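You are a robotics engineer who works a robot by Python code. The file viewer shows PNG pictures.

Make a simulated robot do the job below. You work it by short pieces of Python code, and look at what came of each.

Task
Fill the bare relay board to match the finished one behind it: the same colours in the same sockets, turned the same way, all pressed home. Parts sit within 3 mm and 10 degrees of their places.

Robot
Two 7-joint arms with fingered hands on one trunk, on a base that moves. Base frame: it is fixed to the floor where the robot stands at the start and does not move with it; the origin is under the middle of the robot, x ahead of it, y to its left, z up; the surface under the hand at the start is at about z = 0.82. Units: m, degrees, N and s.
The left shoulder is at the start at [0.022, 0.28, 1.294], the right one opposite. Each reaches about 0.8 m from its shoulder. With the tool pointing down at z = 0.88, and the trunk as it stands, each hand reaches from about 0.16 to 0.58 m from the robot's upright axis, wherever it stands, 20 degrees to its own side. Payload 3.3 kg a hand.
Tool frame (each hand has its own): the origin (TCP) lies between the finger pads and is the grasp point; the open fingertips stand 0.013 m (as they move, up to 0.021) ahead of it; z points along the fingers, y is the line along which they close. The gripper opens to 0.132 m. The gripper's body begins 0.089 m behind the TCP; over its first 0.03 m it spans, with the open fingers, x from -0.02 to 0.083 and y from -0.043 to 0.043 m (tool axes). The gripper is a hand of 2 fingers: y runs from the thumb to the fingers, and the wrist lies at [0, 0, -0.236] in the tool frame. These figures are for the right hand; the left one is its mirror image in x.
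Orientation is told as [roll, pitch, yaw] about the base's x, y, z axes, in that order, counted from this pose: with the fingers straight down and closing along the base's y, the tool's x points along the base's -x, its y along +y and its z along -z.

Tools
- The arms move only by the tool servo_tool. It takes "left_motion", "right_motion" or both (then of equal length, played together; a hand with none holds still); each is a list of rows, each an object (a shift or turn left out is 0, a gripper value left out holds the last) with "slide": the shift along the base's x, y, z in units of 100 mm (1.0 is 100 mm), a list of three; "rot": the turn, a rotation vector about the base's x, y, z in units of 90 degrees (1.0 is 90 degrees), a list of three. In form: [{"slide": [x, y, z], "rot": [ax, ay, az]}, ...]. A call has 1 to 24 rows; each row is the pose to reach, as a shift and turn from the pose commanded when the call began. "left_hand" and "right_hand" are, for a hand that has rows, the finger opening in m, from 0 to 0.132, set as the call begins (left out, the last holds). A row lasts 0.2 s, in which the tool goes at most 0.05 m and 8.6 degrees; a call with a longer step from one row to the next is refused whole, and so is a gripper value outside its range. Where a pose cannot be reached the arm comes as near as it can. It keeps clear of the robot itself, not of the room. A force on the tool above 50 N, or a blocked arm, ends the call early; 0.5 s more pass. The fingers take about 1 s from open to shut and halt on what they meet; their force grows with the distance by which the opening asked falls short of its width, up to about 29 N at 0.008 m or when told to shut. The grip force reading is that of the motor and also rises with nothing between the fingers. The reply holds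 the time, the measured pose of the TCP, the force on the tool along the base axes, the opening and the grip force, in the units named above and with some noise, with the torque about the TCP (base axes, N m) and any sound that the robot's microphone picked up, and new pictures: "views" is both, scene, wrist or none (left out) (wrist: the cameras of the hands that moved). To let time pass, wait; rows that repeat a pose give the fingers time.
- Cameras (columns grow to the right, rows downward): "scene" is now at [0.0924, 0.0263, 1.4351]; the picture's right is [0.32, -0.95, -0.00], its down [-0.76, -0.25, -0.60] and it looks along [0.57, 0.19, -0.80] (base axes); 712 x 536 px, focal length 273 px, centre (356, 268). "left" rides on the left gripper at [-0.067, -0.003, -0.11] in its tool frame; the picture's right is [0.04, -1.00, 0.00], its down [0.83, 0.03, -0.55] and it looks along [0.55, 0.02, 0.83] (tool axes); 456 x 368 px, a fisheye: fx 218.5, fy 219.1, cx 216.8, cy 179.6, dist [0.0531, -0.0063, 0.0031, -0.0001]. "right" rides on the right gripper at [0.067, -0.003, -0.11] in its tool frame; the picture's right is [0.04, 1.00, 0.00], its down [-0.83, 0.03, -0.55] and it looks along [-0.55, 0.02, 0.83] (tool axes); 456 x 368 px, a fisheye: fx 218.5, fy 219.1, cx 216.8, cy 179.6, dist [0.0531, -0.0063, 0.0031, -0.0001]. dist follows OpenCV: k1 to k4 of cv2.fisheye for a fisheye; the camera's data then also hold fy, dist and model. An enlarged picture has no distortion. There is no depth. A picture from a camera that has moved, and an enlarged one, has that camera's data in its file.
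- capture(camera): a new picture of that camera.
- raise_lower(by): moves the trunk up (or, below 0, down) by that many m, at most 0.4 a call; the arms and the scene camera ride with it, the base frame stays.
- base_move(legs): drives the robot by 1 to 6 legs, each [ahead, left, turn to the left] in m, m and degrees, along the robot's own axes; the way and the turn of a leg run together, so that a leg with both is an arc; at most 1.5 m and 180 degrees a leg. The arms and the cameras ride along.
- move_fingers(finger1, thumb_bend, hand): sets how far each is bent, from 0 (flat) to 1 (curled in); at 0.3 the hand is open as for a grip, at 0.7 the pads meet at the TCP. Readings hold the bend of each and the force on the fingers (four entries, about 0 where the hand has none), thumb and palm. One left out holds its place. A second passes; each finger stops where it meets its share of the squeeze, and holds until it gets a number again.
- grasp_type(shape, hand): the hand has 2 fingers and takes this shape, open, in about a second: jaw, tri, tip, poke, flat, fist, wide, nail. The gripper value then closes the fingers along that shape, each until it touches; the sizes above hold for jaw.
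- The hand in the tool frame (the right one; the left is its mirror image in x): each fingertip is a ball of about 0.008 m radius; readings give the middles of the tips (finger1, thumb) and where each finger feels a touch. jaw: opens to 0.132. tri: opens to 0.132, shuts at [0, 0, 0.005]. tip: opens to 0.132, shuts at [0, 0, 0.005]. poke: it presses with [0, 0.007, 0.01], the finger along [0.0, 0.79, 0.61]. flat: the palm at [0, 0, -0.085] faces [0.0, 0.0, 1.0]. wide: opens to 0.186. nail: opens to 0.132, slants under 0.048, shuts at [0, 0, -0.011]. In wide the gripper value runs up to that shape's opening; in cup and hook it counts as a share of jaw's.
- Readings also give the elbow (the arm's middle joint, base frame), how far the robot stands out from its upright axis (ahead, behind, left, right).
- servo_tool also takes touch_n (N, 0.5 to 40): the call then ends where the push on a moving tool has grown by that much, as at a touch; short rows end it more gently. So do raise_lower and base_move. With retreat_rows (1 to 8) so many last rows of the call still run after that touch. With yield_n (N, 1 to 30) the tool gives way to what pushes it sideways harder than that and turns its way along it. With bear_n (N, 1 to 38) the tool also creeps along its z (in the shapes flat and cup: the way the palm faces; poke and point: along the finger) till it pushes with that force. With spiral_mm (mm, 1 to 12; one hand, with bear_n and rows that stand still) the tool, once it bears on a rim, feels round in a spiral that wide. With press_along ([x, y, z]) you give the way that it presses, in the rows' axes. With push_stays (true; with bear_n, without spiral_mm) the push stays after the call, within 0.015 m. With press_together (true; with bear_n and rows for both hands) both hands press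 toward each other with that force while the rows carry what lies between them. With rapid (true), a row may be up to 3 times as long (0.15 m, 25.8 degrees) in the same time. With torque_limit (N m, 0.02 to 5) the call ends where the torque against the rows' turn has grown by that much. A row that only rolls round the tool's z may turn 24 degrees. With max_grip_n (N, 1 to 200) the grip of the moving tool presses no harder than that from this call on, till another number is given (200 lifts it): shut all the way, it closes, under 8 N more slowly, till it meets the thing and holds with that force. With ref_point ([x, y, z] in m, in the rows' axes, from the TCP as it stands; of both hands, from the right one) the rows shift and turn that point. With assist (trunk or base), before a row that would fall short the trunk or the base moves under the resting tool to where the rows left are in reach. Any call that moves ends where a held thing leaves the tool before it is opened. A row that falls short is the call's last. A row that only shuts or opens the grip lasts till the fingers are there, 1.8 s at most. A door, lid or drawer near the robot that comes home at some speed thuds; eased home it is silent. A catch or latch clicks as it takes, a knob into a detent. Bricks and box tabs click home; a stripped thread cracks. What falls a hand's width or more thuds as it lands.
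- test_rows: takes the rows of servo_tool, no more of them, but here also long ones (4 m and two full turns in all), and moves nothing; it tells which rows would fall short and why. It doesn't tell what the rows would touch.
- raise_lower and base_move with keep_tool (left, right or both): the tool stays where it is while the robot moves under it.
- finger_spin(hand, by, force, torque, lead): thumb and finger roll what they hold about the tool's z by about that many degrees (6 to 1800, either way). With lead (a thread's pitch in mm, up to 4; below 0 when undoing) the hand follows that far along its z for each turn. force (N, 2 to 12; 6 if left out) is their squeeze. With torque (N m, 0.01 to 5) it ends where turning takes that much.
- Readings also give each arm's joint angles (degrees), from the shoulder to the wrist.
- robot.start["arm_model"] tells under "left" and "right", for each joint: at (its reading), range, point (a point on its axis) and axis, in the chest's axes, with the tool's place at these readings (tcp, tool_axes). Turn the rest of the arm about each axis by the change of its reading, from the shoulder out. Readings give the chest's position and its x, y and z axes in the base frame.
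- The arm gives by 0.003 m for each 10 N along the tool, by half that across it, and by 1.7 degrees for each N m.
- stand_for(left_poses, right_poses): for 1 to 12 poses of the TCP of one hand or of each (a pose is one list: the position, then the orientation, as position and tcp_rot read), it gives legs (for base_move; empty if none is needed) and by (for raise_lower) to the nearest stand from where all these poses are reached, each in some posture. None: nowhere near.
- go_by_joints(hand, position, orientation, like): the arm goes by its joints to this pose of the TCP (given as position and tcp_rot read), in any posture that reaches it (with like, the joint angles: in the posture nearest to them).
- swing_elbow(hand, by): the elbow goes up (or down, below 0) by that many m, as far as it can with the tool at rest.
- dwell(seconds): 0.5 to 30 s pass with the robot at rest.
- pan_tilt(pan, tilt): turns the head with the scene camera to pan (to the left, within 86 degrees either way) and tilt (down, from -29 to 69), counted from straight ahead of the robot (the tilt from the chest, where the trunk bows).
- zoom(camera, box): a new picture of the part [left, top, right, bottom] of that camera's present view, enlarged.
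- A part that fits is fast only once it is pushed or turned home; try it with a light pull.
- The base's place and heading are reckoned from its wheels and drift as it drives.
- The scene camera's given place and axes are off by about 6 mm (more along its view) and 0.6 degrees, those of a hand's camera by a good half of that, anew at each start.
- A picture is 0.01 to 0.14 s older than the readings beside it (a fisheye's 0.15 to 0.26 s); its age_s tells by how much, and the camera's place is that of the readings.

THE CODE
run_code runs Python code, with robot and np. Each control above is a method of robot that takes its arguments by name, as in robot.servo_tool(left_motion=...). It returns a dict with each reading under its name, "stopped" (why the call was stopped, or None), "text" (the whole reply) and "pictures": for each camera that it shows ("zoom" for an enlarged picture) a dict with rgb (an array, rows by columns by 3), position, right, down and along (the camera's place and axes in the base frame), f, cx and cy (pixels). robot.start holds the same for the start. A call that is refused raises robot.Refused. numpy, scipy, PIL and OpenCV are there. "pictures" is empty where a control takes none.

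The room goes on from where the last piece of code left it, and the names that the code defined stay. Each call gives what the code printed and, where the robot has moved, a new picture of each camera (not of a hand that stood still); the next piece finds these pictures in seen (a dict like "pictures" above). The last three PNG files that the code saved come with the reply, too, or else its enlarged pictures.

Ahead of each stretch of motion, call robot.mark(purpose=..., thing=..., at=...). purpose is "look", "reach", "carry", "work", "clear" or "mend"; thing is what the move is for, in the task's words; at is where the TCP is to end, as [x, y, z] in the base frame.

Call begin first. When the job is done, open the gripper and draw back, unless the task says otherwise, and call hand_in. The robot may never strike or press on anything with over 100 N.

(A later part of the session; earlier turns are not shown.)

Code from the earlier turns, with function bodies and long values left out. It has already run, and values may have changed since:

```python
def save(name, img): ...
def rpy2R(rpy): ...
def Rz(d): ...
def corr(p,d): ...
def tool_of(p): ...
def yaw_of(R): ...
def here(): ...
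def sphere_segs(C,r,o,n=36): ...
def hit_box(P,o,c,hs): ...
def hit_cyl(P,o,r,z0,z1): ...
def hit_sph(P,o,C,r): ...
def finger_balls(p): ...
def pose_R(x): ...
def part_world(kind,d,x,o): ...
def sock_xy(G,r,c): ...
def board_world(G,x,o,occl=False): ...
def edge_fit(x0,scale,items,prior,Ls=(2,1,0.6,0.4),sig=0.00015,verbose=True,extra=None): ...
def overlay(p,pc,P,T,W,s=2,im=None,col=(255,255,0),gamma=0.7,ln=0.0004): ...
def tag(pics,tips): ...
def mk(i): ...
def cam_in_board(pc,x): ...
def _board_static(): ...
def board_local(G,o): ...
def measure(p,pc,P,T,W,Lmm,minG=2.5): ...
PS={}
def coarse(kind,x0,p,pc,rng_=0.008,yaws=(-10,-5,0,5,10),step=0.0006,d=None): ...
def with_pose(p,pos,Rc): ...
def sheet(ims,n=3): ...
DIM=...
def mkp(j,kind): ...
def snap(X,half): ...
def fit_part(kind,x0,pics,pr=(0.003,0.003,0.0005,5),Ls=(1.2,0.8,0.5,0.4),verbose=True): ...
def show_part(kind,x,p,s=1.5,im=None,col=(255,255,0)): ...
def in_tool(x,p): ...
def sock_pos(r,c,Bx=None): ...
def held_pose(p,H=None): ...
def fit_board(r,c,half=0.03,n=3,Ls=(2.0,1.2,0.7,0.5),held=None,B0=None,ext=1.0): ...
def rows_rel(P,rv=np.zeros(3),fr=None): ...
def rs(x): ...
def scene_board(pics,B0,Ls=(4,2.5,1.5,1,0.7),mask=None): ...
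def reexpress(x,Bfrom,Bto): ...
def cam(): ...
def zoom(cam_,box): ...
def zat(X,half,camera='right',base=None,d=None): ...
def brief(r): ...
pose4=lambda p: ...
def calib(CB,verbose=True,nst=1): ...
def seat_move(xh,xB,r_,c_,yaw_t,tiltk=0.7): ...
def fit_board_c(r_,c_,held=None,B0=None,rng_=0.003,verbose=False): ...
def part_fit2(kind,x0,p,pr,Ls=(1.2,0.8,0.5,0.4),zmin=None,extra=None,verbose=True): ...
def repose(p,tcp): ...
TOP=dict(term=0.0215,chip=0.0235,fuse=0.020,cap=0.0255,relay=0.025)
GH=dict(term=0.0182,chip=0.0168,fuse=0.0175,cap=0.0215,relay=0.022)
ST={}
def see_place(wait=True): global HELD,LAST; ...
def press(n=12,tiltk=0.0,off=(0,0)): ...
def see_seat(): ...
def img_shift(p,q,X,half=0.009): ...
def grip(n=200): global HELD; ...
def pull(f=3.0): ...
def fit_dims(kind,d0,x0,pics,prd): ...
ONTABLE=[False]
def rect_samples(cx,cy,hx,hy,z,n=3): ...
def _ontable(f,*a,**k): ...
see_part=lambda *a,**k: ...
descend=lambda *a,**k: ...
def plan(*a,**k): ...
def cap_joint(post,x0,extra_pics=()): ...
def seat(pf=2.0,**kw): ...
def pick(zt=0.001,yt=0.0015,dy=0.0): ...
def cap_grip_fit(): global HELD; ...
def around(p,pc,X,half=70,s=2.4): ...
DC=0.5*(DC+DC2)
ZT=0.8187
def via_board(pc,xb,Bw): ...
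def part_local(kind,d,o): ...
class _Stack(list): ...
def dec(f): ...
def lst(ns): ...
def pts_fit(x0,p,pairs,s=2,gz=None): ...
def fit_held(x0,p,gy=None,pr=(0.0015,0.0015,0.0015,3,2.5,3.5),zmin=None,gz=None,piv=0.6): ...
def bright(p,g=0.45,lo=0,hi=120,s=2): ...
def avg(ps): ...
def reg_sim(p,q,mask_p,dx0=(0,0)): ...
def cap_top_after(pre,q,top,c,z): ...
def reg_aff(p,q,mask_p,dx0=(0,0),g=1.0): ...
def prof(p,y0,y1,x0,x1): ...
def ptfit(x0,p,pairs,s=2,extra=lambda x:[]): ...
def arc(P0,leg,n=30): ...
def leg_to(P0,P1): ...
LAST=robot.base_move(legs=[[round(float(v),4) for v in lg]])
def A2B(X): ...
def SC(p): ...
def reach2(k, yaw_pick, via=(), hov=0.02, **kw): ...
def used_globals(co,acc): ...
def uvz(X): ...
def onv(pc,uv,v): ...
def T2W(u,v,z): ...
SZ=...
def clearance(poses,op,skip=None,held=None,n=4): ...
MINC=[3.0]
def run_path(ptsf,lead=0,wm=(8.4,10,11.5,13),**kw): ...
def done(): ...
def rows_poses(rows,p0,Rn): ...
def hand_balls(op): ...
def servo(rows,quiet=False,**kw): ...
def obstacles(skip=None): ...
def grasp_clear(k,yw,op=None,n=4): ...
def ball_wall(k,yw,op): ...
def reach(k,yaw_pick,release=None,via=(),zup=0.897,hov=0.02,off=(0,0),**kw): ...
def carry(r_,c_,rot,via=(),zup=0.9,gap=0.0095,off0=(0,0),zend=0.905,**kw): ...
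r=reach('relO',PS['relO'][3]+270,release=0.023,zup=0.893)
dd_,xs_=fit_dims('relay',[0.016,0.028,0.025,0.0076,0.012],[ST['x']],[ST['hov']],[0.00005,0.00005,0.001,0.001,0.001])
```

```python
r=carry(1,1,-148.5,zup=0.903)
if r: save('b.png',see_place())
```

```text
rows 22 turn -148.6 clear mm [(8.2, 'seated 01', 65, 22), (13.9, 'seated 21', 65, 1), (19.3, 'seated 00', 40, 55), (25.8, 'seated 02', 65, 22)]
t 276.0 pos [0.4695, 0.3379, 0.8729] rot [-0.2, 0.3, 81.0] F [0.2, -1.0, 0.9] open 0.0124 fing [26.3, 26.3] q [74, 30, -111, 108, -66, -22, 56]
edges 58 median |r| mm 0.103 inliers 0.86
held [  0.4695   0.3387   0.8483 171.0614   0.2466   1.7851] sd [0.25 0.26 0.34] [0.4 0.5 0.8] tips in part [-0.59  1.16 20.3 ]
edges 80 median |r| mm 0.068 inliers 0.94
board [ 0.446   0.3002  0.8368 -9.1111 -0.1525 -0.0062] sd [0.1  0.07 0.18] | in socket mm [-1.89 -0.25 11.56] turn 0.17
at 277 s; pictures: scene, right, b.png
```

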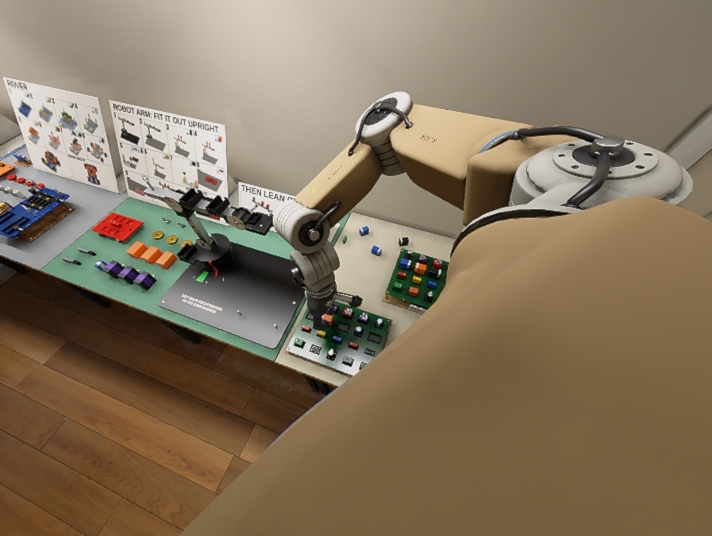

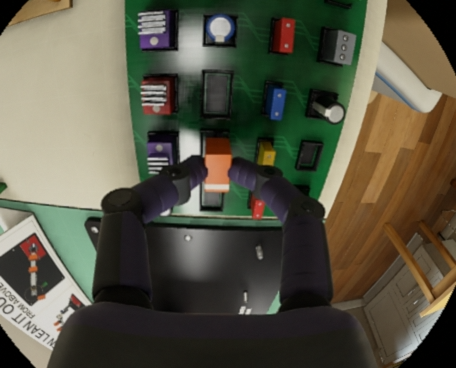

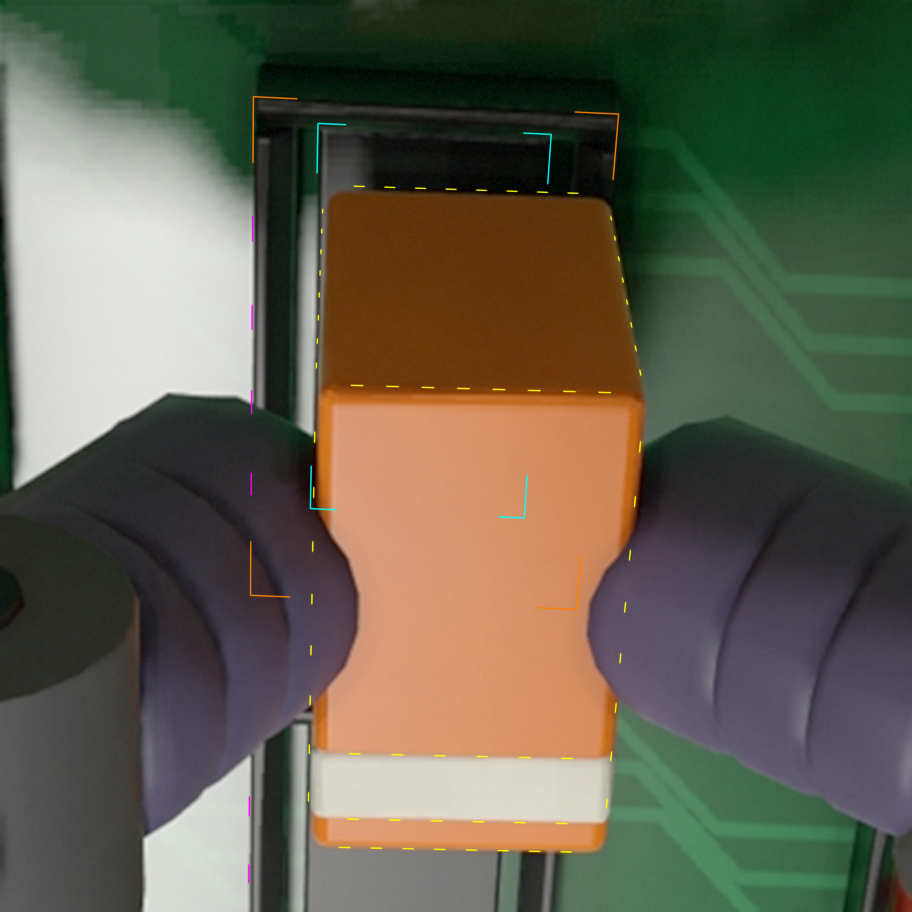

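```python
def refit(starts=(0,0.0012,0.0024),sy=0.0008,sz=0.002,piv=1.0,p=None):
    p=p or ST['hp']; t_,R_=tool_of(p); gp=t_+R_@np.array((0,0,0.0045)); yw=yaw_of(R_)+ST.get('gyaw',0)
    o_=np.array(corr(p,DC)['position']); v_=ST['xh'][:3]+[0,0,0.015]-o_; v_/=np.linalg.norm(v_); outs=[]
    ax=ST.get('gax',1)
    def ex(x):
        g_=pose_R(x).T@(gp-x[:3])
        return np.array([(g_[ax]-ST['g'][ax])/sy,g_[1-ax]/0.0012,(g_[2]-ST['g2'][2])/sz,x[5-ax]/piv,((x[3]+90-yw+90)%180-90)/0.5])
    for s_ in starts:
        x0=ST['xh'].copy(); x0[:3]+=v_*s_
        x,sd=part_fit2(ST['kind'],x0,p,(0.003,0.003,0.003,3,3,3.5),Ls=(0.6,0.4,0.3),extra=ex)
        g_=pose_R(x).T@(gp-x[:3]); xB_=ST['xB']
        print('  tips',(g_*1000).round(2),'tilt',x[4:].round(2),'in socket',((Rz(xB_[3]).T@(x[:3]-sock_pos(*ST['rc'],xB_)))*1000).round(2),'sd',(sd[:3]*1000).round(2)); outs.append(x)
    return outs
outs=refit()
save('b.png',show_part('relay',outs[1],ST['hp'],2))
```

```text
edges 57 median |r| mm 0.086 inliers 0.89
  tips [-0.68  1.37 20.6 ] tilt [-0.15  1.99] in socket [-1.91  0.09 11.27] sd [0.27 0.31 0.55]
edges 57 median |r| mm 0.061 inliers 0.89
  tips [-0.72  1.51 20.82] tilt [-0.07  1.49] in socket [-2.12  0.2  11.05] sd [0.23 0.3  0.53]
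edges 57 median |r| mm 0.055 inliers 0.89
  tips [-0.73  1.56 20.89] tilt [-0.05  1.48] in socket [-2.13  0.24 10.97] sd [0.23 0.3  0.53]
at 277 s; pictures: b.png
```

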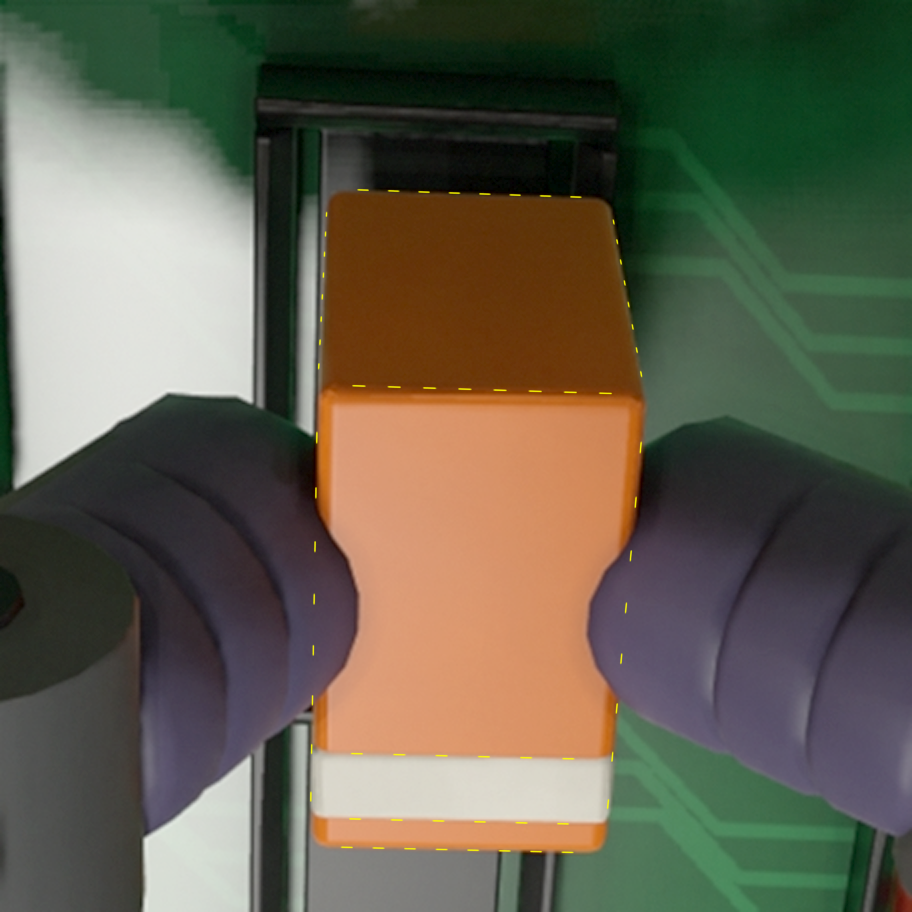

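```python
ST['xh']=0.75*outs[1]+0.25*ST['xh']; HELD=in_tool(ST['xh'],ST['hp'])
seat(n=12,pf=1.2,tiltk=0)
```

```text
move mm [  2.02  -0.41 -11.17] turn [ 0.    0.   -0.21]
t 279.3 pos [0.4726, 0.3375, 0.8614] rot [-0.2, 0.3, 80.6] F [0.4, -0.2, 3.3] open 0.013 fing [29.4, 30.3] q [72, 30, -111, 106, -64, -22, 53]
   > heard: snap
   > stopped in row 11 (right hand): the force on the tool changed by as much as was asked; the commanded pose now lies on the row's line, as far along as the tool got
t 279.9 pos [0.4726, 0.3374, 0.8617] rot [-0.2, 0.3, 80.6] F [1.5, 0.9, -1.6] open 0.0129 fing [29.2, 29.5] q [72, 30, -111, 106, -64, -22, 54]
edges 101 median |r| mm 0.069 inliers 0.87
by the grip, in socket mm [ 0.33 -0.27 -0.51] tips [[-0.0003, 0.0131, 0.0036], [-0.0007, -0.0122, 0.0043]]
seated True rim False
at 280 s; pictures: scene, right, c.png
```

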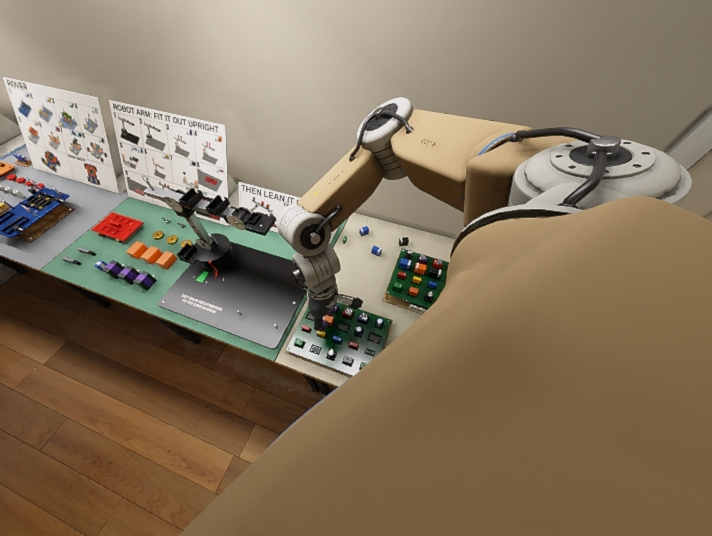

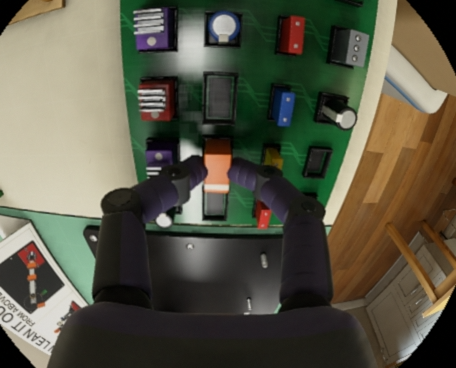

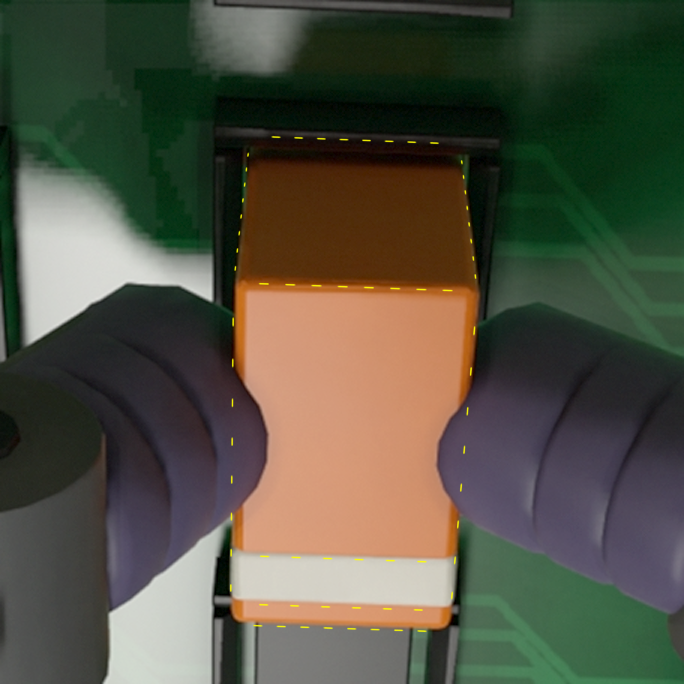

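```python
_ob1=obstacles
def obstacles(skip=None):
    out=[]
    for nm,c_,Rm,h_ in _ob1(skip):
        if np.allclose(h_,(0.009,0.011,0.01175)):
            out.append((nm,c_-[0,0,0.0037],Rm,np.array((0.009,0.011,0.00805)))); out.append((nm+' fins',c_,Rm,np.array((0.0073,0.0105,0.01175))))
        elif np.allclose(h_,(0.008,0.008,0.01275)): out.append((nm,c_,Rm,np.array((0.0075,0.0075,0.0127))))
        else: out.append((nm,c_,Rm,h_))
    return out
MINC[0]=0.5
r=reach('relB2',PS['relB2'][3]+90,release=0.019,zup=0.897)
MINC[0]=3
if r: save('b.png',see_part())
```

```text
rows 14 turn -11.5 clear mm [(0.6, 'seated 01 fins', 0, 23), (3.4, 'seated 01', 0, 22), (5.5, 'seated 21', 0, 3), (22.4, 'seated 02 fins', 0, 24)]
t 284.2 pos [0.7276, 0.2508, 0.8774] rot [0.0, 0.0, 69.4] F [0.1, -0.1, 0.2] open 0.0202 fing [0.0, 0.0] q [77, 62, -111, 82, -56, -2, 12]
edges 68 median |r| mm 0.032 inliers 0.96
part [  0.7274   0.2496   0.8182 -20.2911] sd [0.11 0.22 0.55] 0.46 moved [-0.2 -0.8 -0.4]
at 284 s; pictures: scene, right, b.png
```

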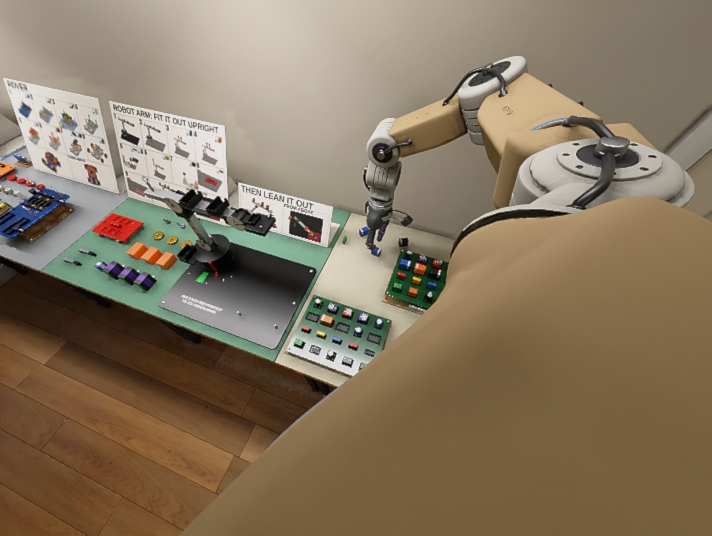

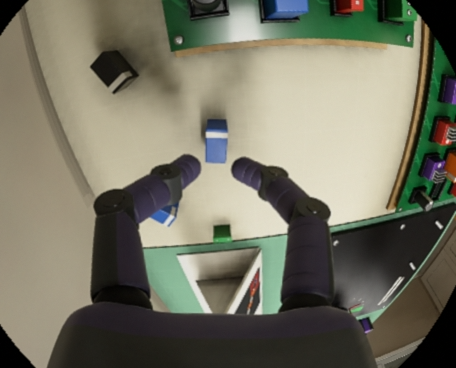

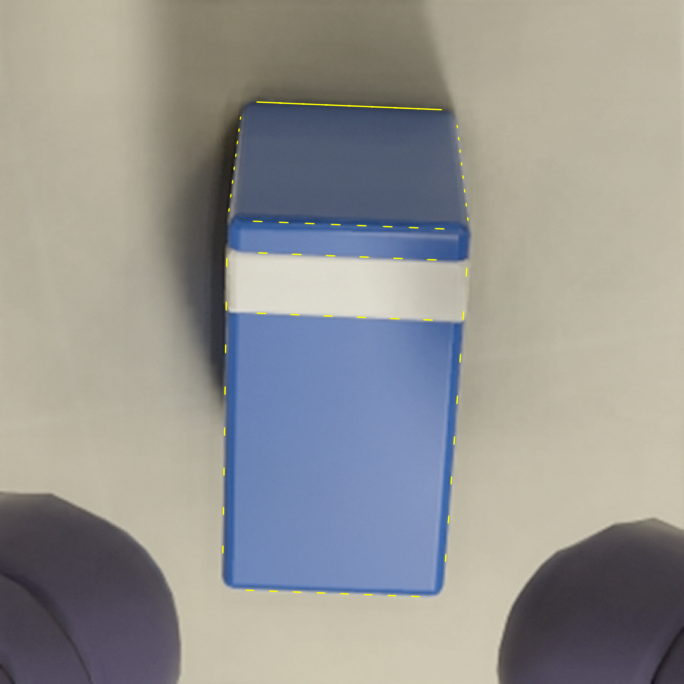

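```python
GH['relay']=0.0246
ok=pick(yt=0.002); print(LAST.get('right_touch'),LAST['right_fingertips'])
```

```text
t 285.4 pos [0.7273, 0.2494, 0.85] rot [0.0, 0.1, 69.4] F [0.1, -0.4, -0.4] open 0.026 fing [0.1, 0.0] q [72, 59, -112, 77, -51, -1, 10]
edges 68 median |r| mm 0.059 inliers 0.93
tips in part mm [-0.3   0.87 25.17] yaw off 0.3 table 0.819
t 286.7 pos [0.7273, 0.2493, 0.85] rot [0.0, 0.1, 69.4] F [0.3, 0.0, -0.8] open 0.0143 fing [26.1, 26.1] q [72, 59, -112, 77, -51, -1, 10]
edges 56 median |r| mm 0.081 inliers 0.95
held [  0.7278   0.249    0.8208 -20.6138   0.0971  -1.3409] sd [0.23 0.24 0.44] [0.5 0.4 0.7] tips in part [-0.17  0.69 24.06]
pick ok True
[[0.0001, 0.008, 0.004], [0.0002, -0.008, 0.002]] [[0.0008, 0.0128, 0.0035], [0.0004, -0.0127, 0.0028]]
at 287 s; pictures: scene, right, a.png
```

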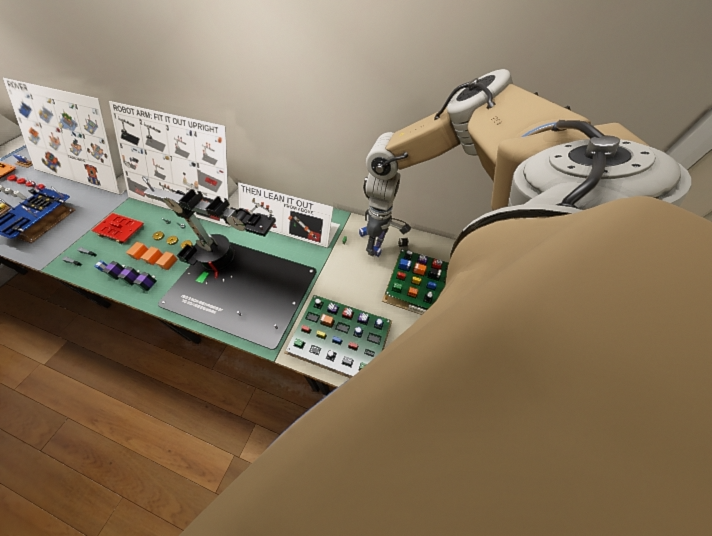

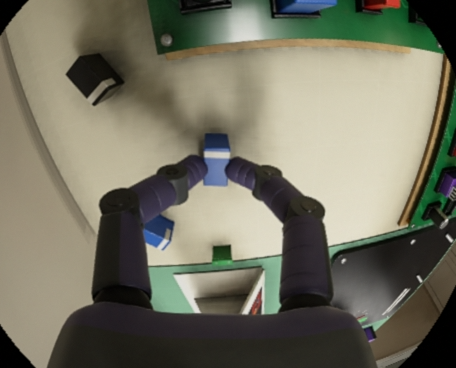

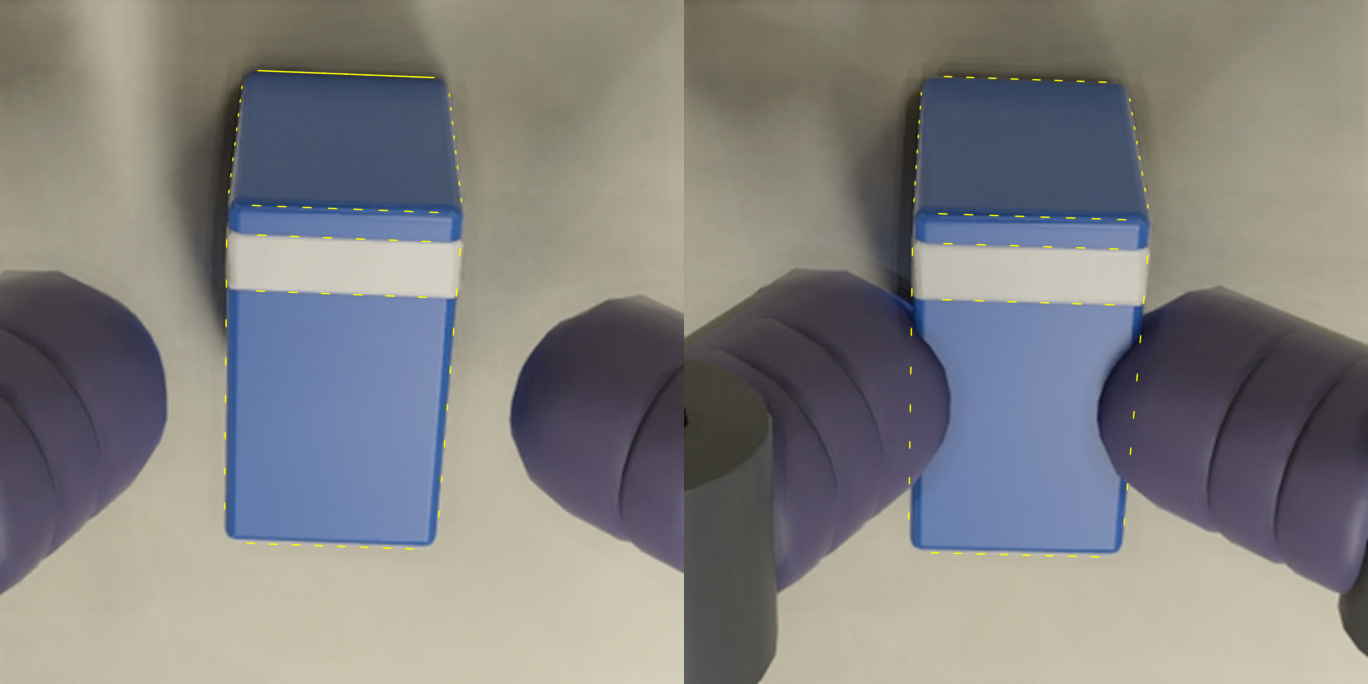

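```python
r=carry(1,0,11,zup=0.906,zend=0.908)
if r:
    save('b.png',see_place()); outs=refit((0,0.0012))
```

```text
rows 15 turn 11.5 clear mm [(9.8, 'seated 00', 44, 22), (12.9, 'seated 11', 36, 58), (14.7, 'seated 20', 44, 1), (17.9, 'seated 01 fins', 29, 55)]
t 290.6 pos [0.4772, 0.3805, 0.8753] rot [0.5, -0.3, 80.8] F [1.0, -0.3, 0.2] open 0.0142 fing [26.1, 26.3] q [74, 27, -108, 98, -66, -17, 50]
edges 56 median |r| mm 0.055 inliers 1.00
held [ 0.4774  0.3801  0.8467 -9.0942  0.2689 -1.5974] sd [0.23 0.22 0.36] [0.5 0.4 0.7] tips in part [ 0.22  0.56 23.58]
edges 93 median |r| mm 0.097 inliers 0.85
board [ 0.447   0.3006  0.8368 -9.075  -0.0132 -0.0747] sd [0.1  0.07 0.18] | in socket mm [-1.57 -0.75  9.89] turn -0.02
edges 56 median |r| mm 0.053 inliers 1.00
  tips [ 0.25  0.41 23.76] tilt [ 0.08 -1.77] in socket [-1.52 -0.67  9.71] sd [0.25 0.31 0.55]
edges 56 median |r| mm 0.049 inliers 1.00
  tips [ 0.26  0.37 23.82] tilt [ 0.08 -1.79] in socket [-1.52 -0.64  9.64] sd [0.25 0.31 0.55]
at 291 s; pictures: scene, right, b.png
```

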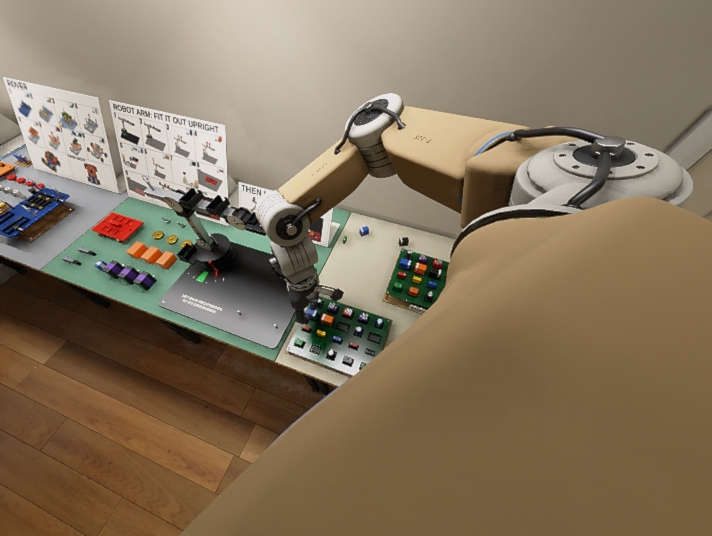

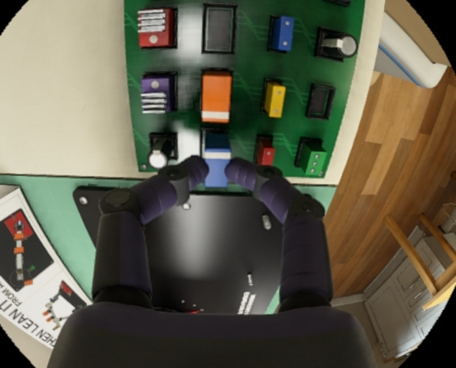

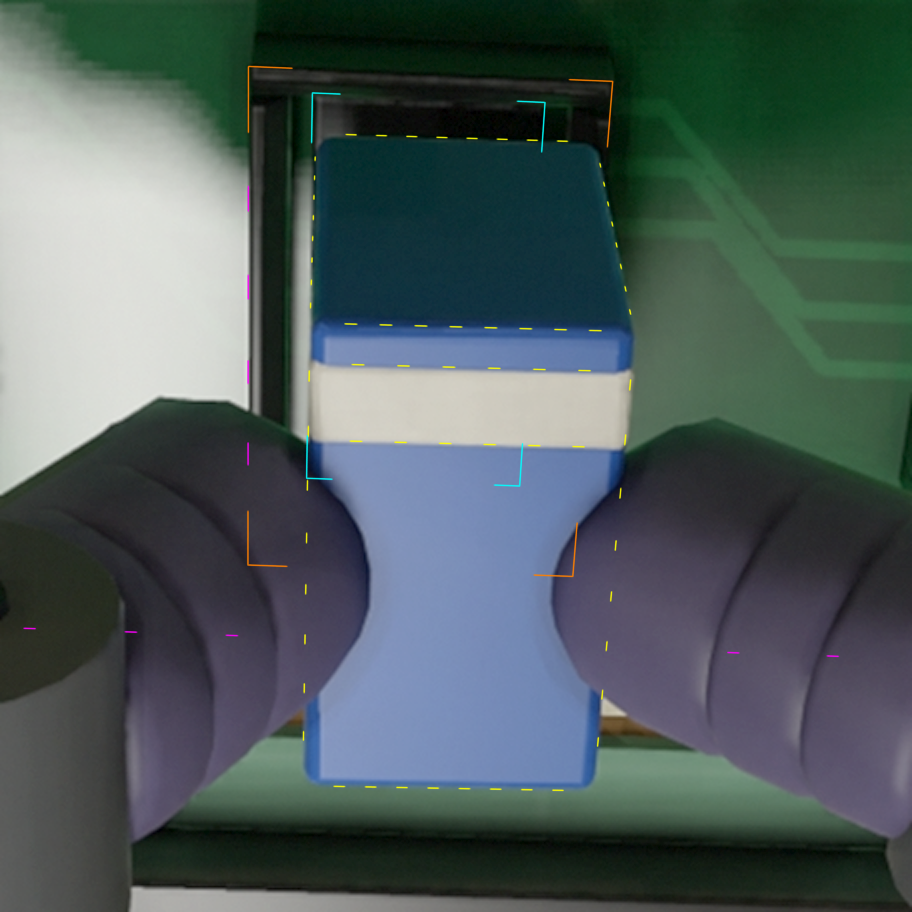

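```python
seat(n=12,pf=1.2,tiltk=0)
```

```text
move mm [ 1.67  0.49 -9.89] turn [-0.    0.    0.02]
t 293.8 pos [0.4801, 0.3819, 0.8634] rot [0.5, -0.3, 80.8] F [-1.1, -0.8, 3.6] open 0.0145 fing [28.9, 28.0] q [73, 26, -108, 96, -64, -17, 47]
   > heard: snap
   > stopped in row 11 (right hand): the force on the tool changed by as much as was asked; the commanded pose now lies on the row's line, as far along as the tool got
t 294.5 pos [0.4799, 0.3818, 0.8637] rot [0.1, -0.3, 80.9] F [-0.4, -0.1, -2.1] open 0.0145 fing [27.7, 28.1] q [73, 26, -108, 96, -65, -18, 48]
edges 86 median |r| mm 0.125 inliers 0.72
by the grip, in socket mm [0.21 0.14 0.06] tips [[0.0008, 0.0128, 0.0035], [0.0004, -0.0127, 0.0028]]
seated True rim False
at 294 s; pictures: scene, right, c.png
```

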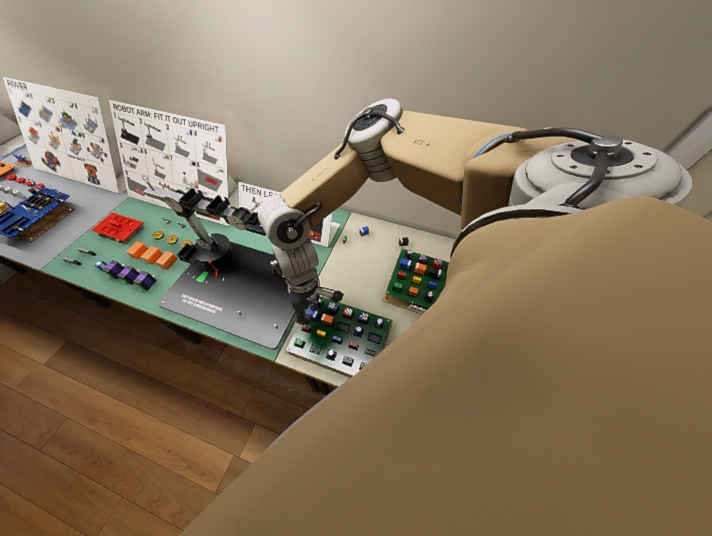

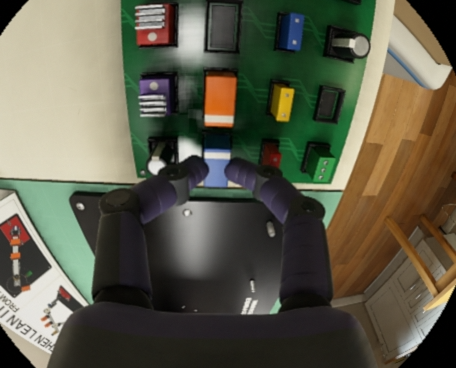

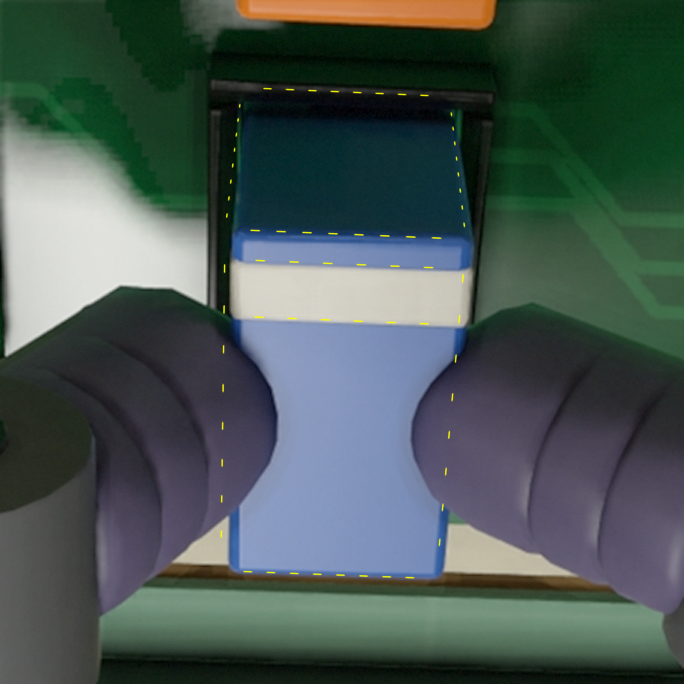

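```python
print(PS['relK'])
for yw in (PS['relK'][3]-270,PS['relK'][3]-90): print(round(yw),grasp_clear('relK',yw))
for yw in (80.9,260.9):
    for gz in (0.0205,0.022,0.0235): print(round(yw),gz,clearance([(sock_pos(1,2)+[0,0,gz+0.0045],rpy2R([0,0,yw]))],0.019,n=2))
```

```text
[  0.7802   0.1708   0.8187 196.9122]
-73 [(11.9, 'finished pcb', 0, 29), (16.4, 'finished part 00', 0, 34), (26.0, 'finished base', 0, 21), (37.0, 'wall', 0, 13)]
107 [(9.2, 'finished pcb', 0, 6), (16.4, 'finished part 00', 0, 13), (26.0, 'finished base', 0, 0), (37.0, 'wall', 0, 34)]
81 0.0205 [(1.3, 'seated 02 fins', 0, 24), (4.0, 'seated 02', 0, 22)]
81 0.022 [(2.0, 'seated 02 fins', 0, 23), (4.9, 'seated 02', 0, 21)]
81 0.0235 [(2.8, 'seated 02 fins', 0, 23), (5.7, 'seated 02', 0, 21)]
261 0.0205 [(0.0, 'seated 02 fins', 0, 3), (3.5, 'seated 02', 0, 1)]
261 0.022 [(0.9, 'seated 02 fins', 0, 2), (4.5, 'seated 02', 0, 1)]
261 0.0235 [(1.8, 'seated 02 fins', 0, 2), (5.7, 'seated 02', 0, 1)]
at 294 s; pictures: none, as the robot has not moved
```

```python
MINC[0]=0.5
r=reach('relK',PS['relK'][3]-90,release=0.019,zup=0.9,via=[T2W(0.42,0.33,0.905)],off=(0.002,0))
MINC[0]=3
if r: save('b.png',see_part())
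```

```text
rows 17 turn 26.0 clear mm [(0.5, 'seated 00', 0, 23), (7.5, 'seated 20', 0, 2), (22.4, 'seated 11', 0, 0), (22.6, 'relK', 50, 0)]
t 299.4 pos [0.7827, 0.1704, 0.8792] rot [-0.1, 0.4, 106.8] F [0.7, -0.3, 0.3] open 0.0196 fing [0.0, 0.0] q [77, 71, -115, 75, -52, 4, -39]
edges 64 median |r| mm 0.084 inliers 0.83
part [  0.7801   0.1706   0.8184 198.2167] sd [0.16 0.34 0.66] 0.57 moved [-0.1 -0.2 -0.3]
at 299 s; pictures: scene, right, b.png
```

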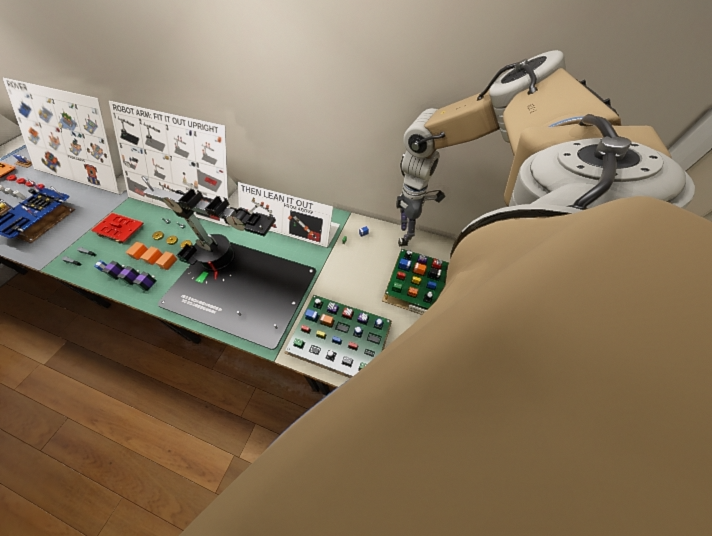

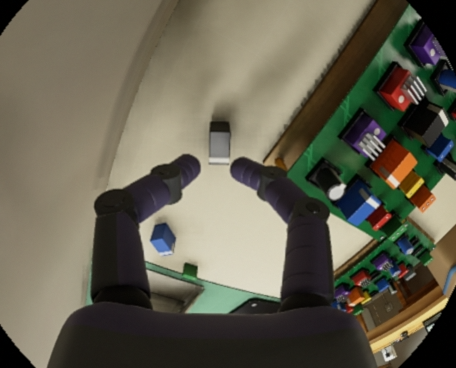

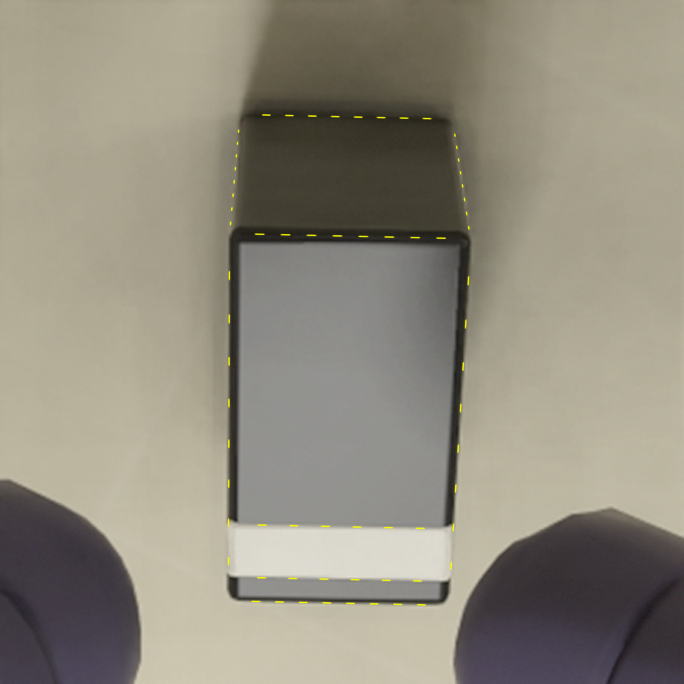

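```python
GH['relay']=0.0248
ok=pick(yt=0.002); print(LAST.get('right_touch'),LAST['right_fingertips'])
```

```text
t 300.5 pos [0.7776, 0.1709, 0.8488] rot [0.2, 0.0, 108.1] F [0.1, 0.4, 0.0] open 0.0261 fing [0.0, 0.0] q [71, 67, -116, 71, -46, 6, -40]
edges 64 median |r| mm 0.104 inliers 0.75
tips in part mm [ 0.78 -2.24 25.18] yaw off -0.43 table 0.8182
pick ok False
None [[0.0007, 0.0197, 0.0051], [0.0006, -0.0209, 0.0047]]
at 300 s; pictures: scene, right, a.png
```

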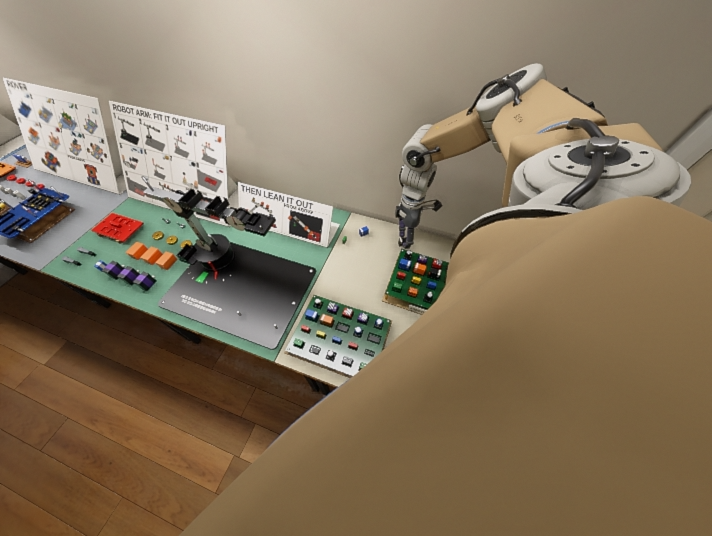

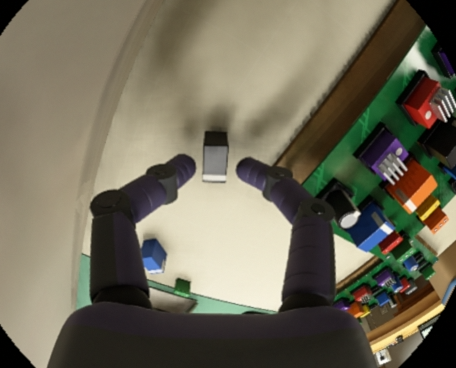

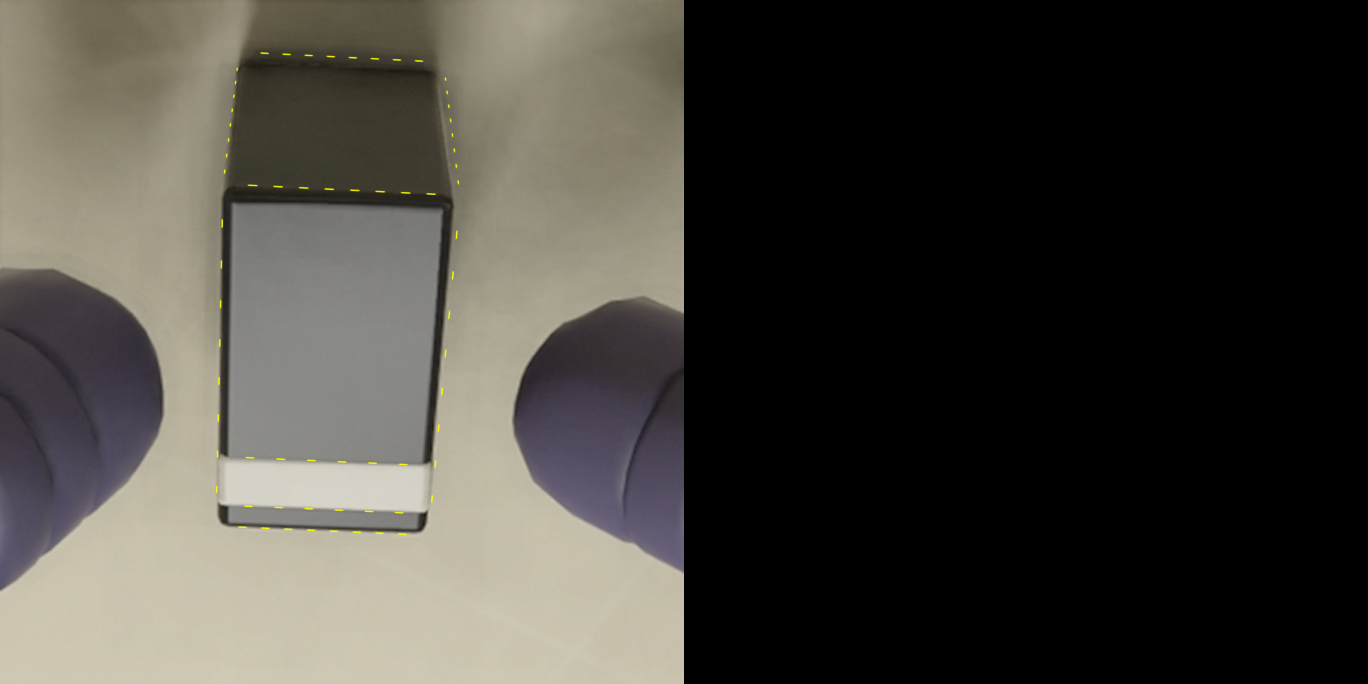

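```python
t,R=here(); p=snap(t+R@(0,0,0.016),0.026); pc=corr(p,DC)
o_=np.array(pc['position']); v_=ST['x2'][:3]+[0,0,0.015]-o_; v_/=np.linalg.norm(v_)
ONTABLE[0]='plain'; res2=[]
for s_ in (0.0015,0.003,0.0045):
    x0=ST['x2'].copy(); x0[:3]+=v_*s_; x0=coarse('relay',x0,p,pc,0.001,(0,),0.0002)
    x2,sd=part_fit2('relay',x0,p,(0.003,0.003,0.004,1.5),Ls=(0.6,0.4,0.3))
    g=Rz(x2[3]).T@(t+R@(0,0,0.0052)-x2[:3]); print(x2.round(4),(g*1000).round(2),(sd[:3]*1000).round(2)); res2.append((x2,g))
ONTABLE[0]=False
print(t,p['age_s'])
save('b.png',show_part('relay',res2[1][0],p,2))
```

```text
edges 65 median |r| mm 0.056 inliers 0.91
[  0.7787   0.1705   0.8147 198.0616] [ 0.86  0.03 28.67] [0.2  0.5  0.82]
edges 66 median |r| mm 0.063 inliers 0.85
[  0.7786   0.1706   0.8145 198.0762] [ 0.86  0.17 28.87] [0.2  0.51 0.82]
edges 67 median |r| mm 0.061 inliers 0.81
[  0.7786   0.1707   0.8143 198.0785] [ 0.86  0.29 29.06] [0.2  0.5  0.82]
[0.7779 0.1702 0.8486] 0.244
at 300 s; pictures: b.png
```

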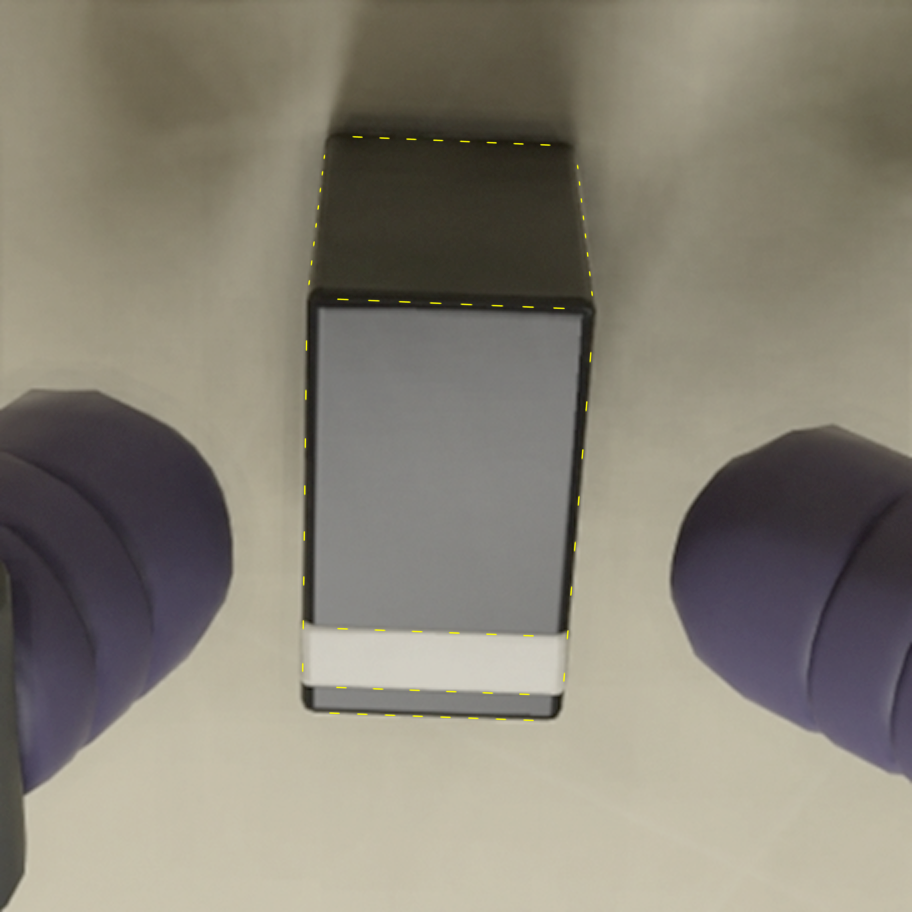

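```python
def settle_fit(dz0=(0,)):
    global LAST
    LAST=robot.dwell(seconds=0.5)
    kind=ST['kind']; t_,R_=here(); p_=snap(t_+R_@(0,0,0.014),0.025); pc_=corr(p_,DC)
    def go():
        x0=ST['x2'].copy(); x0[2]=ZT; x0=coarse(kind,x0,p_,pc_,0.003,(0,),0.0003)
        return part_fit2(kind,x0,p_,(0.002,0.002,0.0012,1.5),Ls=(0.8,0.5,0.35))
    x2,sd=_ontable(go); g_=Rz(x2[3]).T@(t_+R_@(0,0,0.0052)-x2[:3]); ST.update(x2=x2,g=g_,pre=p_)
    print('tips in part mm',(g_*1000).round(2),'table',x2[2].round(4),t_); return show_part(kind,x2,p_,2)
ST['x2']=res2[0][0]
save('b.png',settle_fit())
```

```text
edges 65 median |r| mm 0.063 inliers 0.92
tips in part mm [ 1.47 -0.16 25.21] table 0.8183 [0.778  0.1703 0.8487]
at 301 s; pictures: scene, b.png
```

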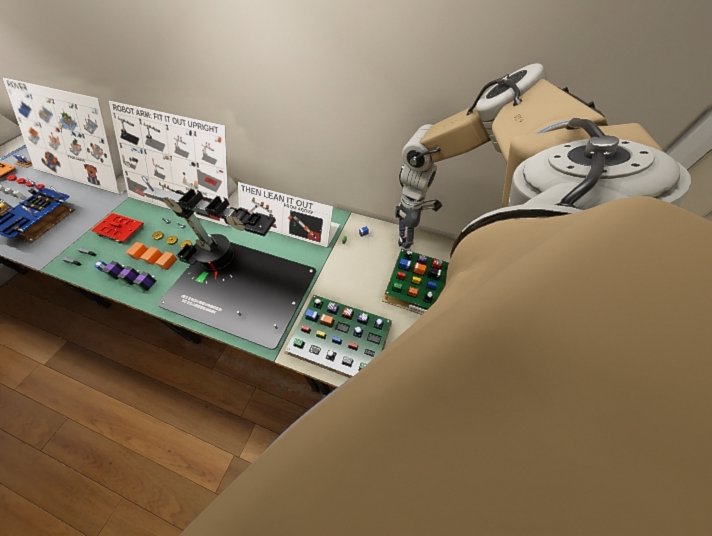

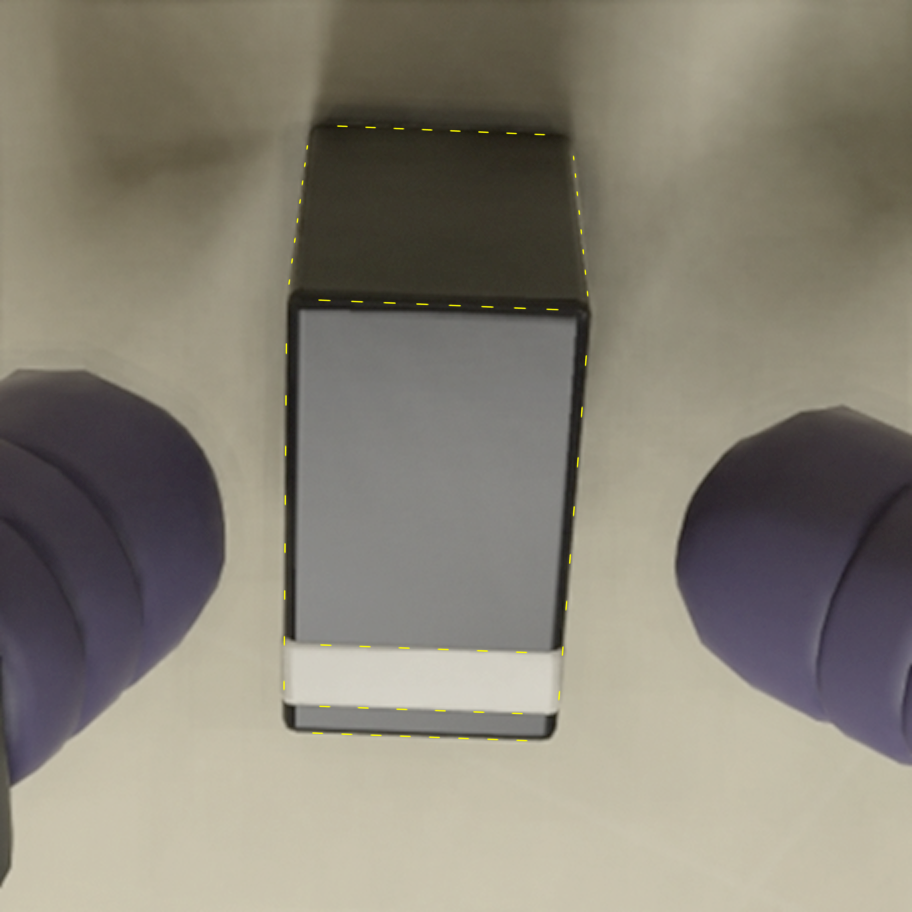

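```python
save('a.png',grip()); print(LAST.get('right_touch'),LAST['right_fingertips'])
```

```text
t 302.4 pos [0.7777, 0.1709, 0.8489] rot [0.2, 0.0, 108.1] F [-0.4, -0.1, 0.0] open 0.0133 fing [26.2, 26.2] q [71, 67, -116, 71, -46, 6, -40]
edges 55 median |r| mm 0.100 inliers 0.76
held [   0.778     0.1699    0.82   -161.87      0.2069    2.5027] sd [0.24 0.24 0.37] [0.5 0.5 0.8] tips in part [-1.13 -0.23 24.2 ]
[[0.0, 0.0105, 0.0043], [0.0006, -0.0073, 0.0036]] [[-0.0008, 0.0143, 0.0038], [0.0002, -0.0123, 0.0035]]
at 302 s; pictures: scene, right, a.png
```

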